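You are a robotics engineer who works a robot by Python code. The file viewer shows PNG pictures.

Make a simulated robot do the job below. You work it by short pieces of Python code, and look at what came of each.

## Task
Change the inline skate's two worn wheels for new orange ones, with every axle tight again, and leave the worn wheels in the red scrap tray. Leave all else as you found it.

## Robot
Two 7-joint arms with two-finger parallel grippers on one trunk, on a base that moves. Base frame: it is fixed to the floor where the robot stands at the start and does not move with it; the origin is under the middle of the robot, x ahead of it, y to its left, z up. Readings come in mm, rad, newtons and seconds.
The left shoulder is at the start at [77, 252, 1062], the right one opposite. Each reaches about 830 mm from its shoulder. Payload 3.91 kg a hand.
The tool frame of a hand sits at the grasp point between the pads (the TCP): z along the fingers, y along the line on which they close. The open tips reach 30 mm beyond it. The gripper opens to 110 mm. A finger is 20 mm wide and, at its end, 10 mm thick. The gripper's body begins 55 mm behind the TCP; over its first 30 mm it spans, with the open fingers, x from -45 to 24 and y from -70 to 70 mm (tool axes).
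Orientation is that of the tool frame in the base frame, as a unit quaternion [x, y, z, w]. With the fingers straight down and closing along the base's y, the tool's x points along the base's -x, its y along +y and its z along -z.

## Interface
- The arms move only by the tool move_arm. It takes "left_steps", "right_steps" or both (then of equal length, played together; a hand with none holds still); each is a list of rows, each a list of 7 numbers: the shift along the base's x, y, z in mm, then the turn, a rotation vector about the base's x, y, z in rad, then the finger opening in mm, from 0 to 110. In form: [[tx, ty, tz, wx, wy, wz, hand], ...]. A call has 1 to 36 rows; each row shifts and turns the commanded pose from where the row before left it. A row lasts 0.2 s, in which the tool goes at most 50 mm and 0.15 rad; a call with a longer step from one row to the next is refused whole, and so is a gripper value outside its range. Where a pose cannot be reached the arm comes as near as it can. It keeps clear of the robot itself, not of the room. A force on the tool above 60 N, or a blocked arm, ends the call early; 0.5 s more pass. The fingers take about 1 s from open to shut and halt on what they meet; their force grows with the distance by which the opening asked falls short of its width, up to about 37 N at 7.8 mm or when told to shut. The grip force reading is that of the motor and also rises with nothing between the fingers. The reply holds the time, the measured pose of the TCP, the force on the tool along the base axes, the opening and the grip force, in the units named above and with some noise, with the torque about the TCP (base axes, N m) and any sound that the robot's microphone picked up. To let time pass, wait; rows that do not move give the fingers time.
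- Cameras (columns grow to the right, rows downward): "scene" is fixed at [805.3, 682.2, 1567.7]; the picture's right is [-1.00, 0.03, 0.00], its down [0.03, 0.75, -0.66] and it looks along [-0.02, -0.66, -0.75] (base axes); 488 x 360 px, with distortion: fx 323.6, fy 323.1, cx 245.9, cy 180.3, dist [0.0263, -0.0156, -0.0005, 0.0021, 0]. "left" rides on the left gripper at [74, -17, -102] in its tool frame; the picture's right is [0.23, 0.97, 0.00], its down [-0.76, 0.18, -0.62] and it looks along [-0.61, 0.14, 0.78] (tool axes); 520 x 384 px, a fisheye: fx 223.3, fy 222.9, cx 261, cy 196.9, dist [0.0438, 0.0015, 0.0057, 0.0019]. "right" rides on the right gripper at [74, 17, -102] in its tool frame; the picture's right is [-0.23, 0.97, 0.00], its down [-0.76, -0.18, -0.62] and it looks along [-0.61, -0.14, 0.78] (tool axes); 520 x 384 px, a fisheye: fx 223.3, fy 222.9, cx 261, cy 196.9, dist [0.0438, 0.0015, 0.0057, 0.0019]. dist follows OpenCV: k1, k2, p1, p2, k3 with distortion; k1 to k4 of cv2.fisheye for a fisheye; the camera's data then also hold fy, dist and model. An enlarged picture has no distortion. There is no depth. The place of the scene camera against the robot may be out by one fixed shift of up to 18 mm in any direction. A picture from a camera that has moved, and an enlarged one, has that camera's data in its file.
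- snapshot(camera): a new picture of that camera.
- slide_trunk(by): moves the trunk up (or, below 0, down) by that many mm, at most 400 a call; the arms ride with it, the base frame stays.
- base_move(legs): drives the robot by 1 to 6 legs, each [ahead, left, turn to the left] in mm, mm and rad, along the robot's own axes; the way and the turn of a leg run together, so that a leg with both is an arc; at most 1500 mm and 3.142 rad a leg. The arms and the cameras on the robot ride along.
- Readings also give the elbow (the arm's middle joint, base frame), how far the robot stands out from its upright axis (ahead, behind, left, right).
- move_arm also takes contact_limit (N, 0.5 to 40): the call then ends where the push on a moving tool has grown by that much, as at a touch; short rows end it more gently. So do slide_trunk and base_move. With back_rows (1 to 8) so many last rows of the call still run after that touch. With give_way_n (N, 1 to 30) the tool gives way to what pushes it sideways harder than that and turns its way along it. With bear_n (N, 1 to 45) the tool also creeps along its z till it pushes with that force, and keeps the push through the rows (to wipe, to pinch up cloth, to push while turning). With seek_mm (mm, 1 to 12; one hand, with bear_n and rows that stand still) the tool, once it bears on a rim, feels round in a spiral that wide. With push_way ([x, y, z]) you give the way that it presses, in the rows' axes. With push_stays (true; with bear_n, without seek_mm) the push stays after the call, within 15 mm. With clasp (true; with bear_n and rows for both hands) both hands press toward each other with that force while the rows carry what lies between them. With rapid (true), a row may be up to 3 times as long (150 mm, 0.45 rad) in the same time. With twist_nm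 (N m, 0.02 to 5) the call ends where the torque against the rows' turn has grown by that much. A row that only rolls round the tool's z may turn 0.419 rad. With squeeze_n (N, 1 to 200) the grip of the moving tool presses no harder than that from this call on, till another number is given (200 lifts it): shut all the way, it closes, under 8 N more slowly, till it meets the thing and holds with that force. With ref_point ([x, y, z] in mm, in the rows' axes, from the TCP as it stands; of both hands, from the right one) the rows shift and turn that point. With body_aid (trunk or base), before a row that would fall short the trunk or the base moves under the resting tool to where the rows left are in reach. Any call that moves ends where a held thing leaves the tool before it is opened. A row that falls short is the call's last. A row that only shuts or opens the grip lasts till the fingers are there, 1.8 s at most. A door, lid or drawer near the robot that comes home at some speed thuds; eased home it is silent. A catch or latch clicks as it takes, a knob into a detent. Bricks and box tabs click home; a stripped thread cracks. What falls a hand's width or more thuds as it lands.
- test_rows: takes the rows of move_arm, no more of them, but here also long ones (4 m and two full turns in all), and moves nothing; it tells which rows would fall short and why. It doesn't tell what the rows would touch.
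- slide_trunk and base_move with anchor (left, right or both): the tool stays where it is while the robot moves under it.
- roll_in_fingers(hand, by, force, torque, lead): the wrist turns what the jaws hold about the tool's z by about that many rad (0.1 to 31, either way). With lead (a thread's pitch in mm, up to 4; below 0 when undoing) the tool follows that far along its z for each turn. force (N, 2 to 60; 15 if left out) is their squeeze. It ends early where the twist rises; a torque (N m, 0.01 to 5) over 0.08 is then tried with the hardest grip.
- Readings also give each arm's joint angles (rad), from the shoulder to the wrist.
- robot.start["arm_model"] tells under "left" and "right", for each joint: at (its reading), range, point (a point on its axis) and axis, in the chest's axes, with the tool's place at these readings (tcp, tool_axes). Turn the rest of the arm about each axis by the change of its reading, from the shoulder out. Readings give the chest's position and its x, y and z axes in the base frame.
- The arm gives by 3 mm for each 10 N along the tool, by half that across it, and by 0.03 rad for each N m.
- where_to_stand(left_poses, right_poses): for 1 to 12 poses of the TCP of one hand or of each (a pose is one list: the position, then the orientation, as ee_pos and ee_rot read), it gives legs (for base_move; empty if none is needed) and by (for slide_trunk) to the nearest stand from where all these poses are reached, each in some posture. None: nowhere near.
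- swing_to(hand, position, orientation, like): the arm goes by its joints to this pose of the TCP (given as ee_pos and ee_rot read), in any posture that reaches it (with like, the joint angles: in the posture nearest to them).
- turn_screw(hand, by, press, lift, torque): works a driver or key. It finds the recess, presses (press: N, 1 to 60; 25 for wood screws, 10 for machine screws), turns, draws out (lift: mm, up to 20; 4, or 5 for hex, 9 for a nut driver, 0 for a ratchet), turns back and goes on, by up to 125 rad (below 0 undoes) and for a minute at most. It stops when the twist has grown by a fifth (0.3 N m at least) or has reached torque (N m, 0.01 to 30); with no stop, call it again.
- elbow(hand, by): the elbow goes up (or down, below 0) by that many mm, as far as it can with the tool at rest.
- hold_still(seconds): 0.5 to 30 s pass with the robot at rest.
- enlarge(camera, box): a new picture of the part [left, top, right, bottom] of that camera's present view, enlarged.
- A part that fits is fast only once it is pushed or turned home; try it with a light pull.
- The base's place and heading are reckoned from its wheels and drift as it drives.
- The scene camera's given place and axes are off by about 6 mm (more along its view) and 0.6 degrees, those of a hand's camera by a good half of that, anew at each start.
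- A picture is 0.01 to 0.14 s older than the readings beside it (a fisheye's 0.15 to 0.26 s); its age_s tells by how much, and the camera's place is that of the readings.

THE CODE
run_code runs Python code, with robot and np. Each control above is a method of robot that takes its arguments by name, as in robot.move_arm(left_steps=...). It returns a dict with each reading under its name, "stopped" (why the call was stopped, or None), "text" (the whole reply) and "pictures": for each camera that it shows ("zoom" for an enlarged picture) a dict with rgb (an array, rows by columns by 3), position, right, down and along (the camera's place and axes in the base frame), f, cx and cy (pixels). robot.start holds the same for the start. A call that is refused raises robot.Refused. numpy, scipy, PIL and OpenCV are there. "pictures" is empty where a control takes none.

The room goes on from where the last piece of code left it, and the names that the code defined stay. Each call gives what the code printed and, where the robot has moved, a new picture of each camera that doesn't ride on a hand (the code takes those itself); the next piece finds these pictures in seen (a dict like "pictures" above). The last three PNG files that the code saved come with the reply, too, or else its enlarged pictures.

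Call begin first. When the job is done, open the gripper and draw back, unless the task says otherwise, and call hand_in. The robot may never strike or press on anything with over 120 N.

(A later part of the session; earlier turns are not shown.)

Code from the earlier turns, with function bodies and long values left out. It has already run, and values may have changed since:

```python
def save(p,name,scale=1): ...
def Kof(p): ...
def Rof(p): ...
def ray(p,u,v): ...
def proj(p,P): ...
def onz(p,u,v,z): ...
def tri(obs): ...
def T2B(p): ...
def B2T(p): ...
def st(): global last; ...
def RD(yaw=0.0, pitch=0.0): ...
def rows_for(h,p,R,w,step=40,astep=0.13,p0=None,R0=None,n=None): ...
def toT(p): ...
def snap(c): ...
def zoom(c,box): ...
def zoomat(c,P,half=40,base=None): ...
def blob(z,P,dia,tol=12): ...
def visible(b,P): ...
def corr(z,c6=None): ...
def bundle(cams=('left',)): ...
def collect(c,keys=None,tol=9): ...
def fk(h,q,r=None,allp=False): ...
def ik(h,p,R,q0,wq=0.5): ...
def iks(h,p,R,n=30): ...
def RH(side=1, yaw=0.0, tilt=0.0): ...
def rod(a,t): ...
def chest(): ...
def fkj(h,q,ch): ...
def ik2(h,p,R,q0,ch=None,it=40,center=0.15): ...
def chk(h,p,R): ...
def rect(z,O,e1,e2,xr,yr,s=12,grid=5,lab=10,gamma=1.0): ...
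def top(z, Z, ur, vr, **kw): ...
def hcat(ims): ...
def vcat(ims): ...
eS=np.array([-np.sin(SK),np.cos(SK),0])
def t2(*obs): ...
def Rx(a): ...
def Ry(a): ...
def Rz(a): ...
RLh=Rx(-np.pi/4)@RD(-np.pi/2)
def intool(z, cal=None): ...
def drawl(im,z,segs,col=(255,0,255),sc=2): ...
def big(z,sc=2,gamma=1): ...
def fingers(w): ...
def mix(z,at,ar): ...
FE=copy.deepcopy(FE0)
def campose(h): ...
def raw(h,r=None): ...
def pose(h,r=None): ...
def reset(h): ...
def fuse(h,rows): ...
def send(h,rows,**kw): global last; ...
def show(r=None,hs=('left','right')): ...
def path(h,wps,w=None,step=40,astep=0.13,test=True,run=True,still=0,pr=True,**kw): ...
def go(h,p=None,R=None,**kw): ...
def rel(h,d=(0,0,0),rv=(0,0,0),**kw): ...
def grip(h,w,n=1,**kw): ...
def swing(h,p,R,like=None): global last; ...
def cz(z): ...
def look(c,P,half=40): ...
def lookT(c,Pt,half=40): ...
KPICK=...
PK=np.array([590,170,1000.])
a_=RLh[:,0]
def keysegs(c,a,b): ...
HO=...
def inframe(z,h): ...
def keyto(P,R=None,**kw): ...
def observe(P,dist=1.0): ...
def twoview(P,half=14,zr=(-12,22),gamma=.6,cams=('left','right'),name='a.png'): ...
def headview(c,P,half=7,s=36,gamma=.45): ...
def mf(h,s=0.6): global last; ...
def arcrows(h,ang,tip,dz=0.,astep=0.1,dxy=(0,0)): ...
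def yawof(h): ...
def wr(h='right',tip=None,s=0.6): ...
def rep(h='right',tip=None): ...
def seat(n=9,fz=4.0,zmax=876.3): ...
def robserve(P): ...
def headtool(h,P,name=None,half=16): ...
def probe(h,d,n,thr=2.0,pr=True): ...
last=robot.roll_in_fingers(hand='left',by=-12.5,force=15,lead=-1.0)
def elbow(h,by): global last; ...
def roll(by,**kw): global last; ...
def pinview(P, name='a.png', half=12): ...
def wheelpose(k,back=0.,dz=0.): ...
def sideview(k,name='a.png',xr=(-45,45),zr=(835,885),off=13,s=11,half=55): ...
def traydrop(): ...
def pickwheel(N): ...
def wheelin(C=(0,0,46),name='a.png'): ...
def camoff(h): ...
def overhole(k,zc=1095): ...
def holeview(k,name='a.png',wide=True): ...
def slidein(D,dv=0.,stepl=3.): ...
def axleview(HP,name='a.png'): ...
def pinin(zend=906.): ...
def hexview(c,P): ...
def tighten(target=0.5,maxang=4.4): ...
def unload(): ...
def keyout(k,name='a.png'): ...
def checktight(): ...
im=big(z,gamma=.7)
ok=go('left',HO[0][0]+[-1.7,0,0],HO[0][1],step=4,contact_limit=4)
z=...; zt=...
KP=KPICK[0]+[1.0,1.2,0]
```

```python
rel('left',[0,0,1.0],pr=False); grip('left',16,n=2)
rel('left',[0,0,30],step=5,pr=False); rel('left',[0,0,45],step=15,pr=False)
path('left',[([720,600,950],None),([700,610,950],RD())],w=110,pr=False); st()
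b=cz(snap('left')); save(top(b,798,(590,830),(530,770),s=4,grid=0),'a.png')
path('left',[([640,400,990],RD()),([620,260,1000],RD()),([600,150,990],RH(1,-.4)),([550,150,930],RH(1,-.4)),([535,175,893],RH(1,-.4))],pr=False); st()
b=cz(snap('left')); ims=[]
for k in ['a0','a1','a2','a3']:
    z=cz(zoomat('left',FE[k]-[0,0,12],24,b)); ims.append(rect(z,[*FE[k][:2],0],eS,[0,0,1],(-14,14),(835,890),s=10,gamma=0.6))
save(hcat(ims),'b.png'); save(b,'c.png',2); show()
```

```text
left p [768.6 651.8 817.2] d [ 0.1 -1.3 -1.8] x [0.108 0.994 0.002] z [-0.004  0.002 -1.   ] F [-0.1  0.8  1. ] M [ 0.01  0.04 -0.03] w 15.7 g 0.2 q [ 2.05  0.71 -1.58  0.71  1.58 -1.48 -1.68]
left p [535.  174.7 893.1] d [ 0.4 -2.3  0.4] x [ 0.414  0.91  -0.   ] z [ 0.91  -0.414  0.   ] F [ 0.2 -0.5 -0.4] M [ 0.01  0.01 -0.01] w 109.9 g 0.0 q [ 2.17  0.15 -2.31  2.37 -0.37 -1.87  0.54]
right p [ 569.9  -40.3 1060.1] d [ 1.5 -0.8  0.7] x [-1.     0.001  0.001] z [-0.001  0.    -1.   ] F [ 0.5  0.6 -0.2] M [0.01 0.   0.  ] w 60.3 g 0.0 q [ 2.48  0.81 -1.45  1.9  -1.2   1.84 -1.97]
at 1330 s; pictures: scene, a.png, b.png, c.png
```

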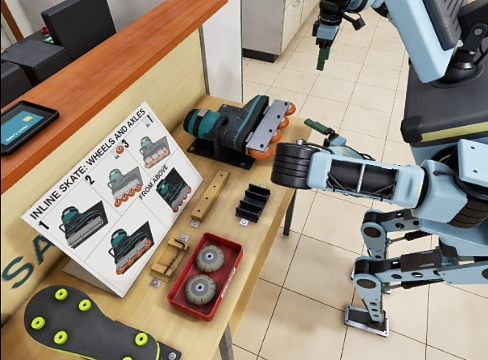

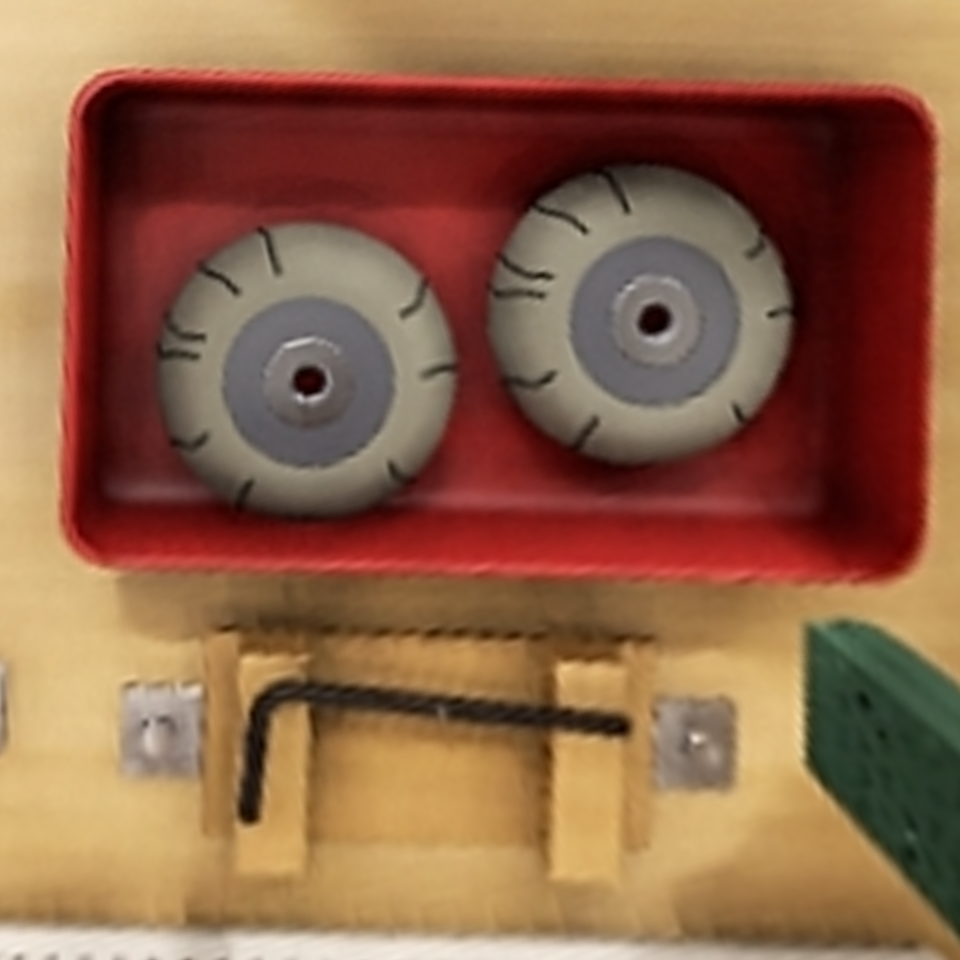

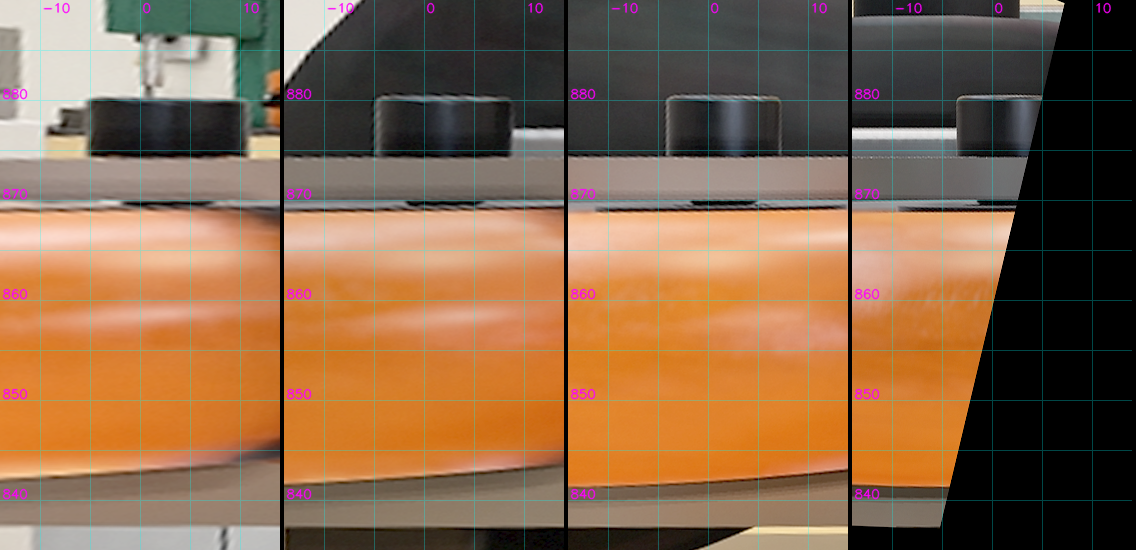

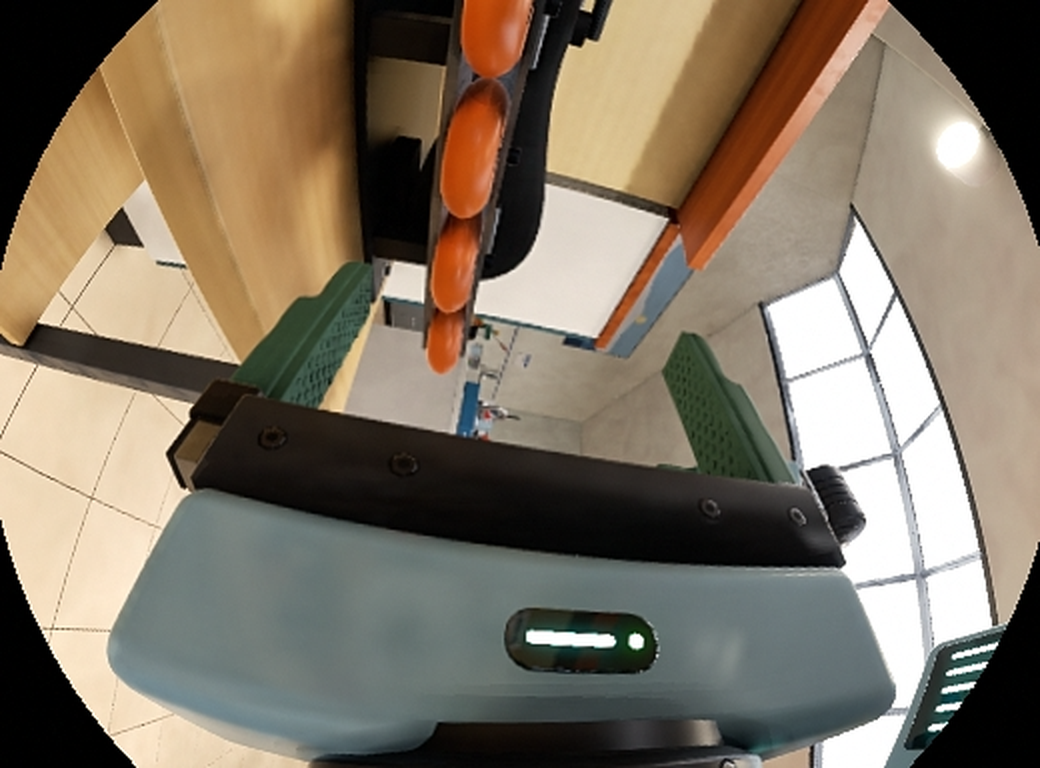

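```python
path('right',[([540,-110,1070],RD())],w=110,still=4,pr=False)
path('left',[([550,150,930],RH(1,-.4)),([590,170,1000],RH(1,-.4)),([600,300,1030],RD()),([540,400,1050],RD())],w=110,pr=False)
last=robot.base_move(legs=[[-120,0,0]]); reset('left'); reset('right'); show()
save(toT(robot.enlarge(camera='scene',box=[135,80,320,325])['pictures']['zoom']),'a.png',2)
save(toT(robot.enlarge(camera='scene',box=[170,80,310,185])['pictures']['zoom']),'b.png',2)
```

```text
left p [ 421.7  397.7 1052.4] d [0. 0. 0.] x [-1.     0.002 -0.002] z [ 0.002  0.002 -1.   ] F [-0.2  0.   0.1] M [-0.02 -0.01  0.  ] w 109.9 g 0.0 q [ 2.47  0.88 -1.41  2.02  1.96 -1.85  1.21]
right p [ 420.6 -110.8 1067.9] d [0. 0. 0.] x [-1.     0.004 -0.   ] z [ 0.    -0.002 -1.   ] F [ 0.2 -0.8  0.6] M [0.01 0.02 0.01] w 109.6 g 0.1 q [ 2.53  1.03 -1.44  2.   -1.16  1.91 -2.07]
at 1338 s; pictures: scene, a.png, b.png
```

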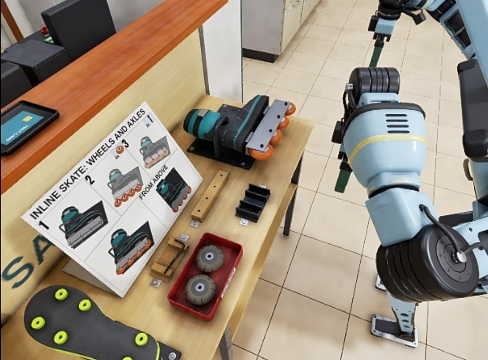

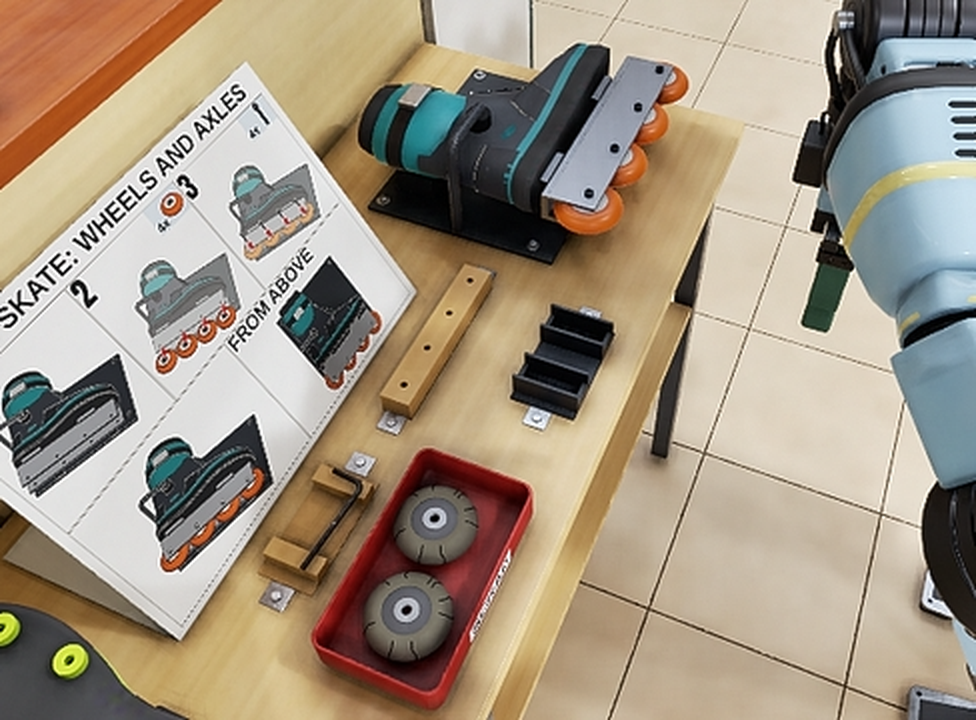

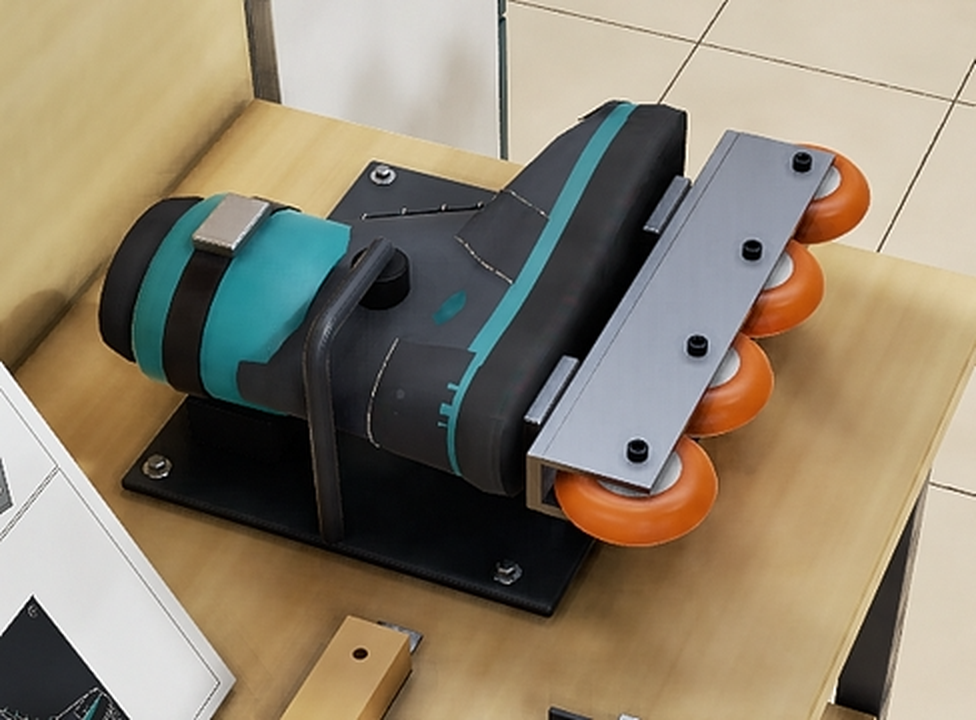

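Request:
hand_in()

```text
Handed in.
```

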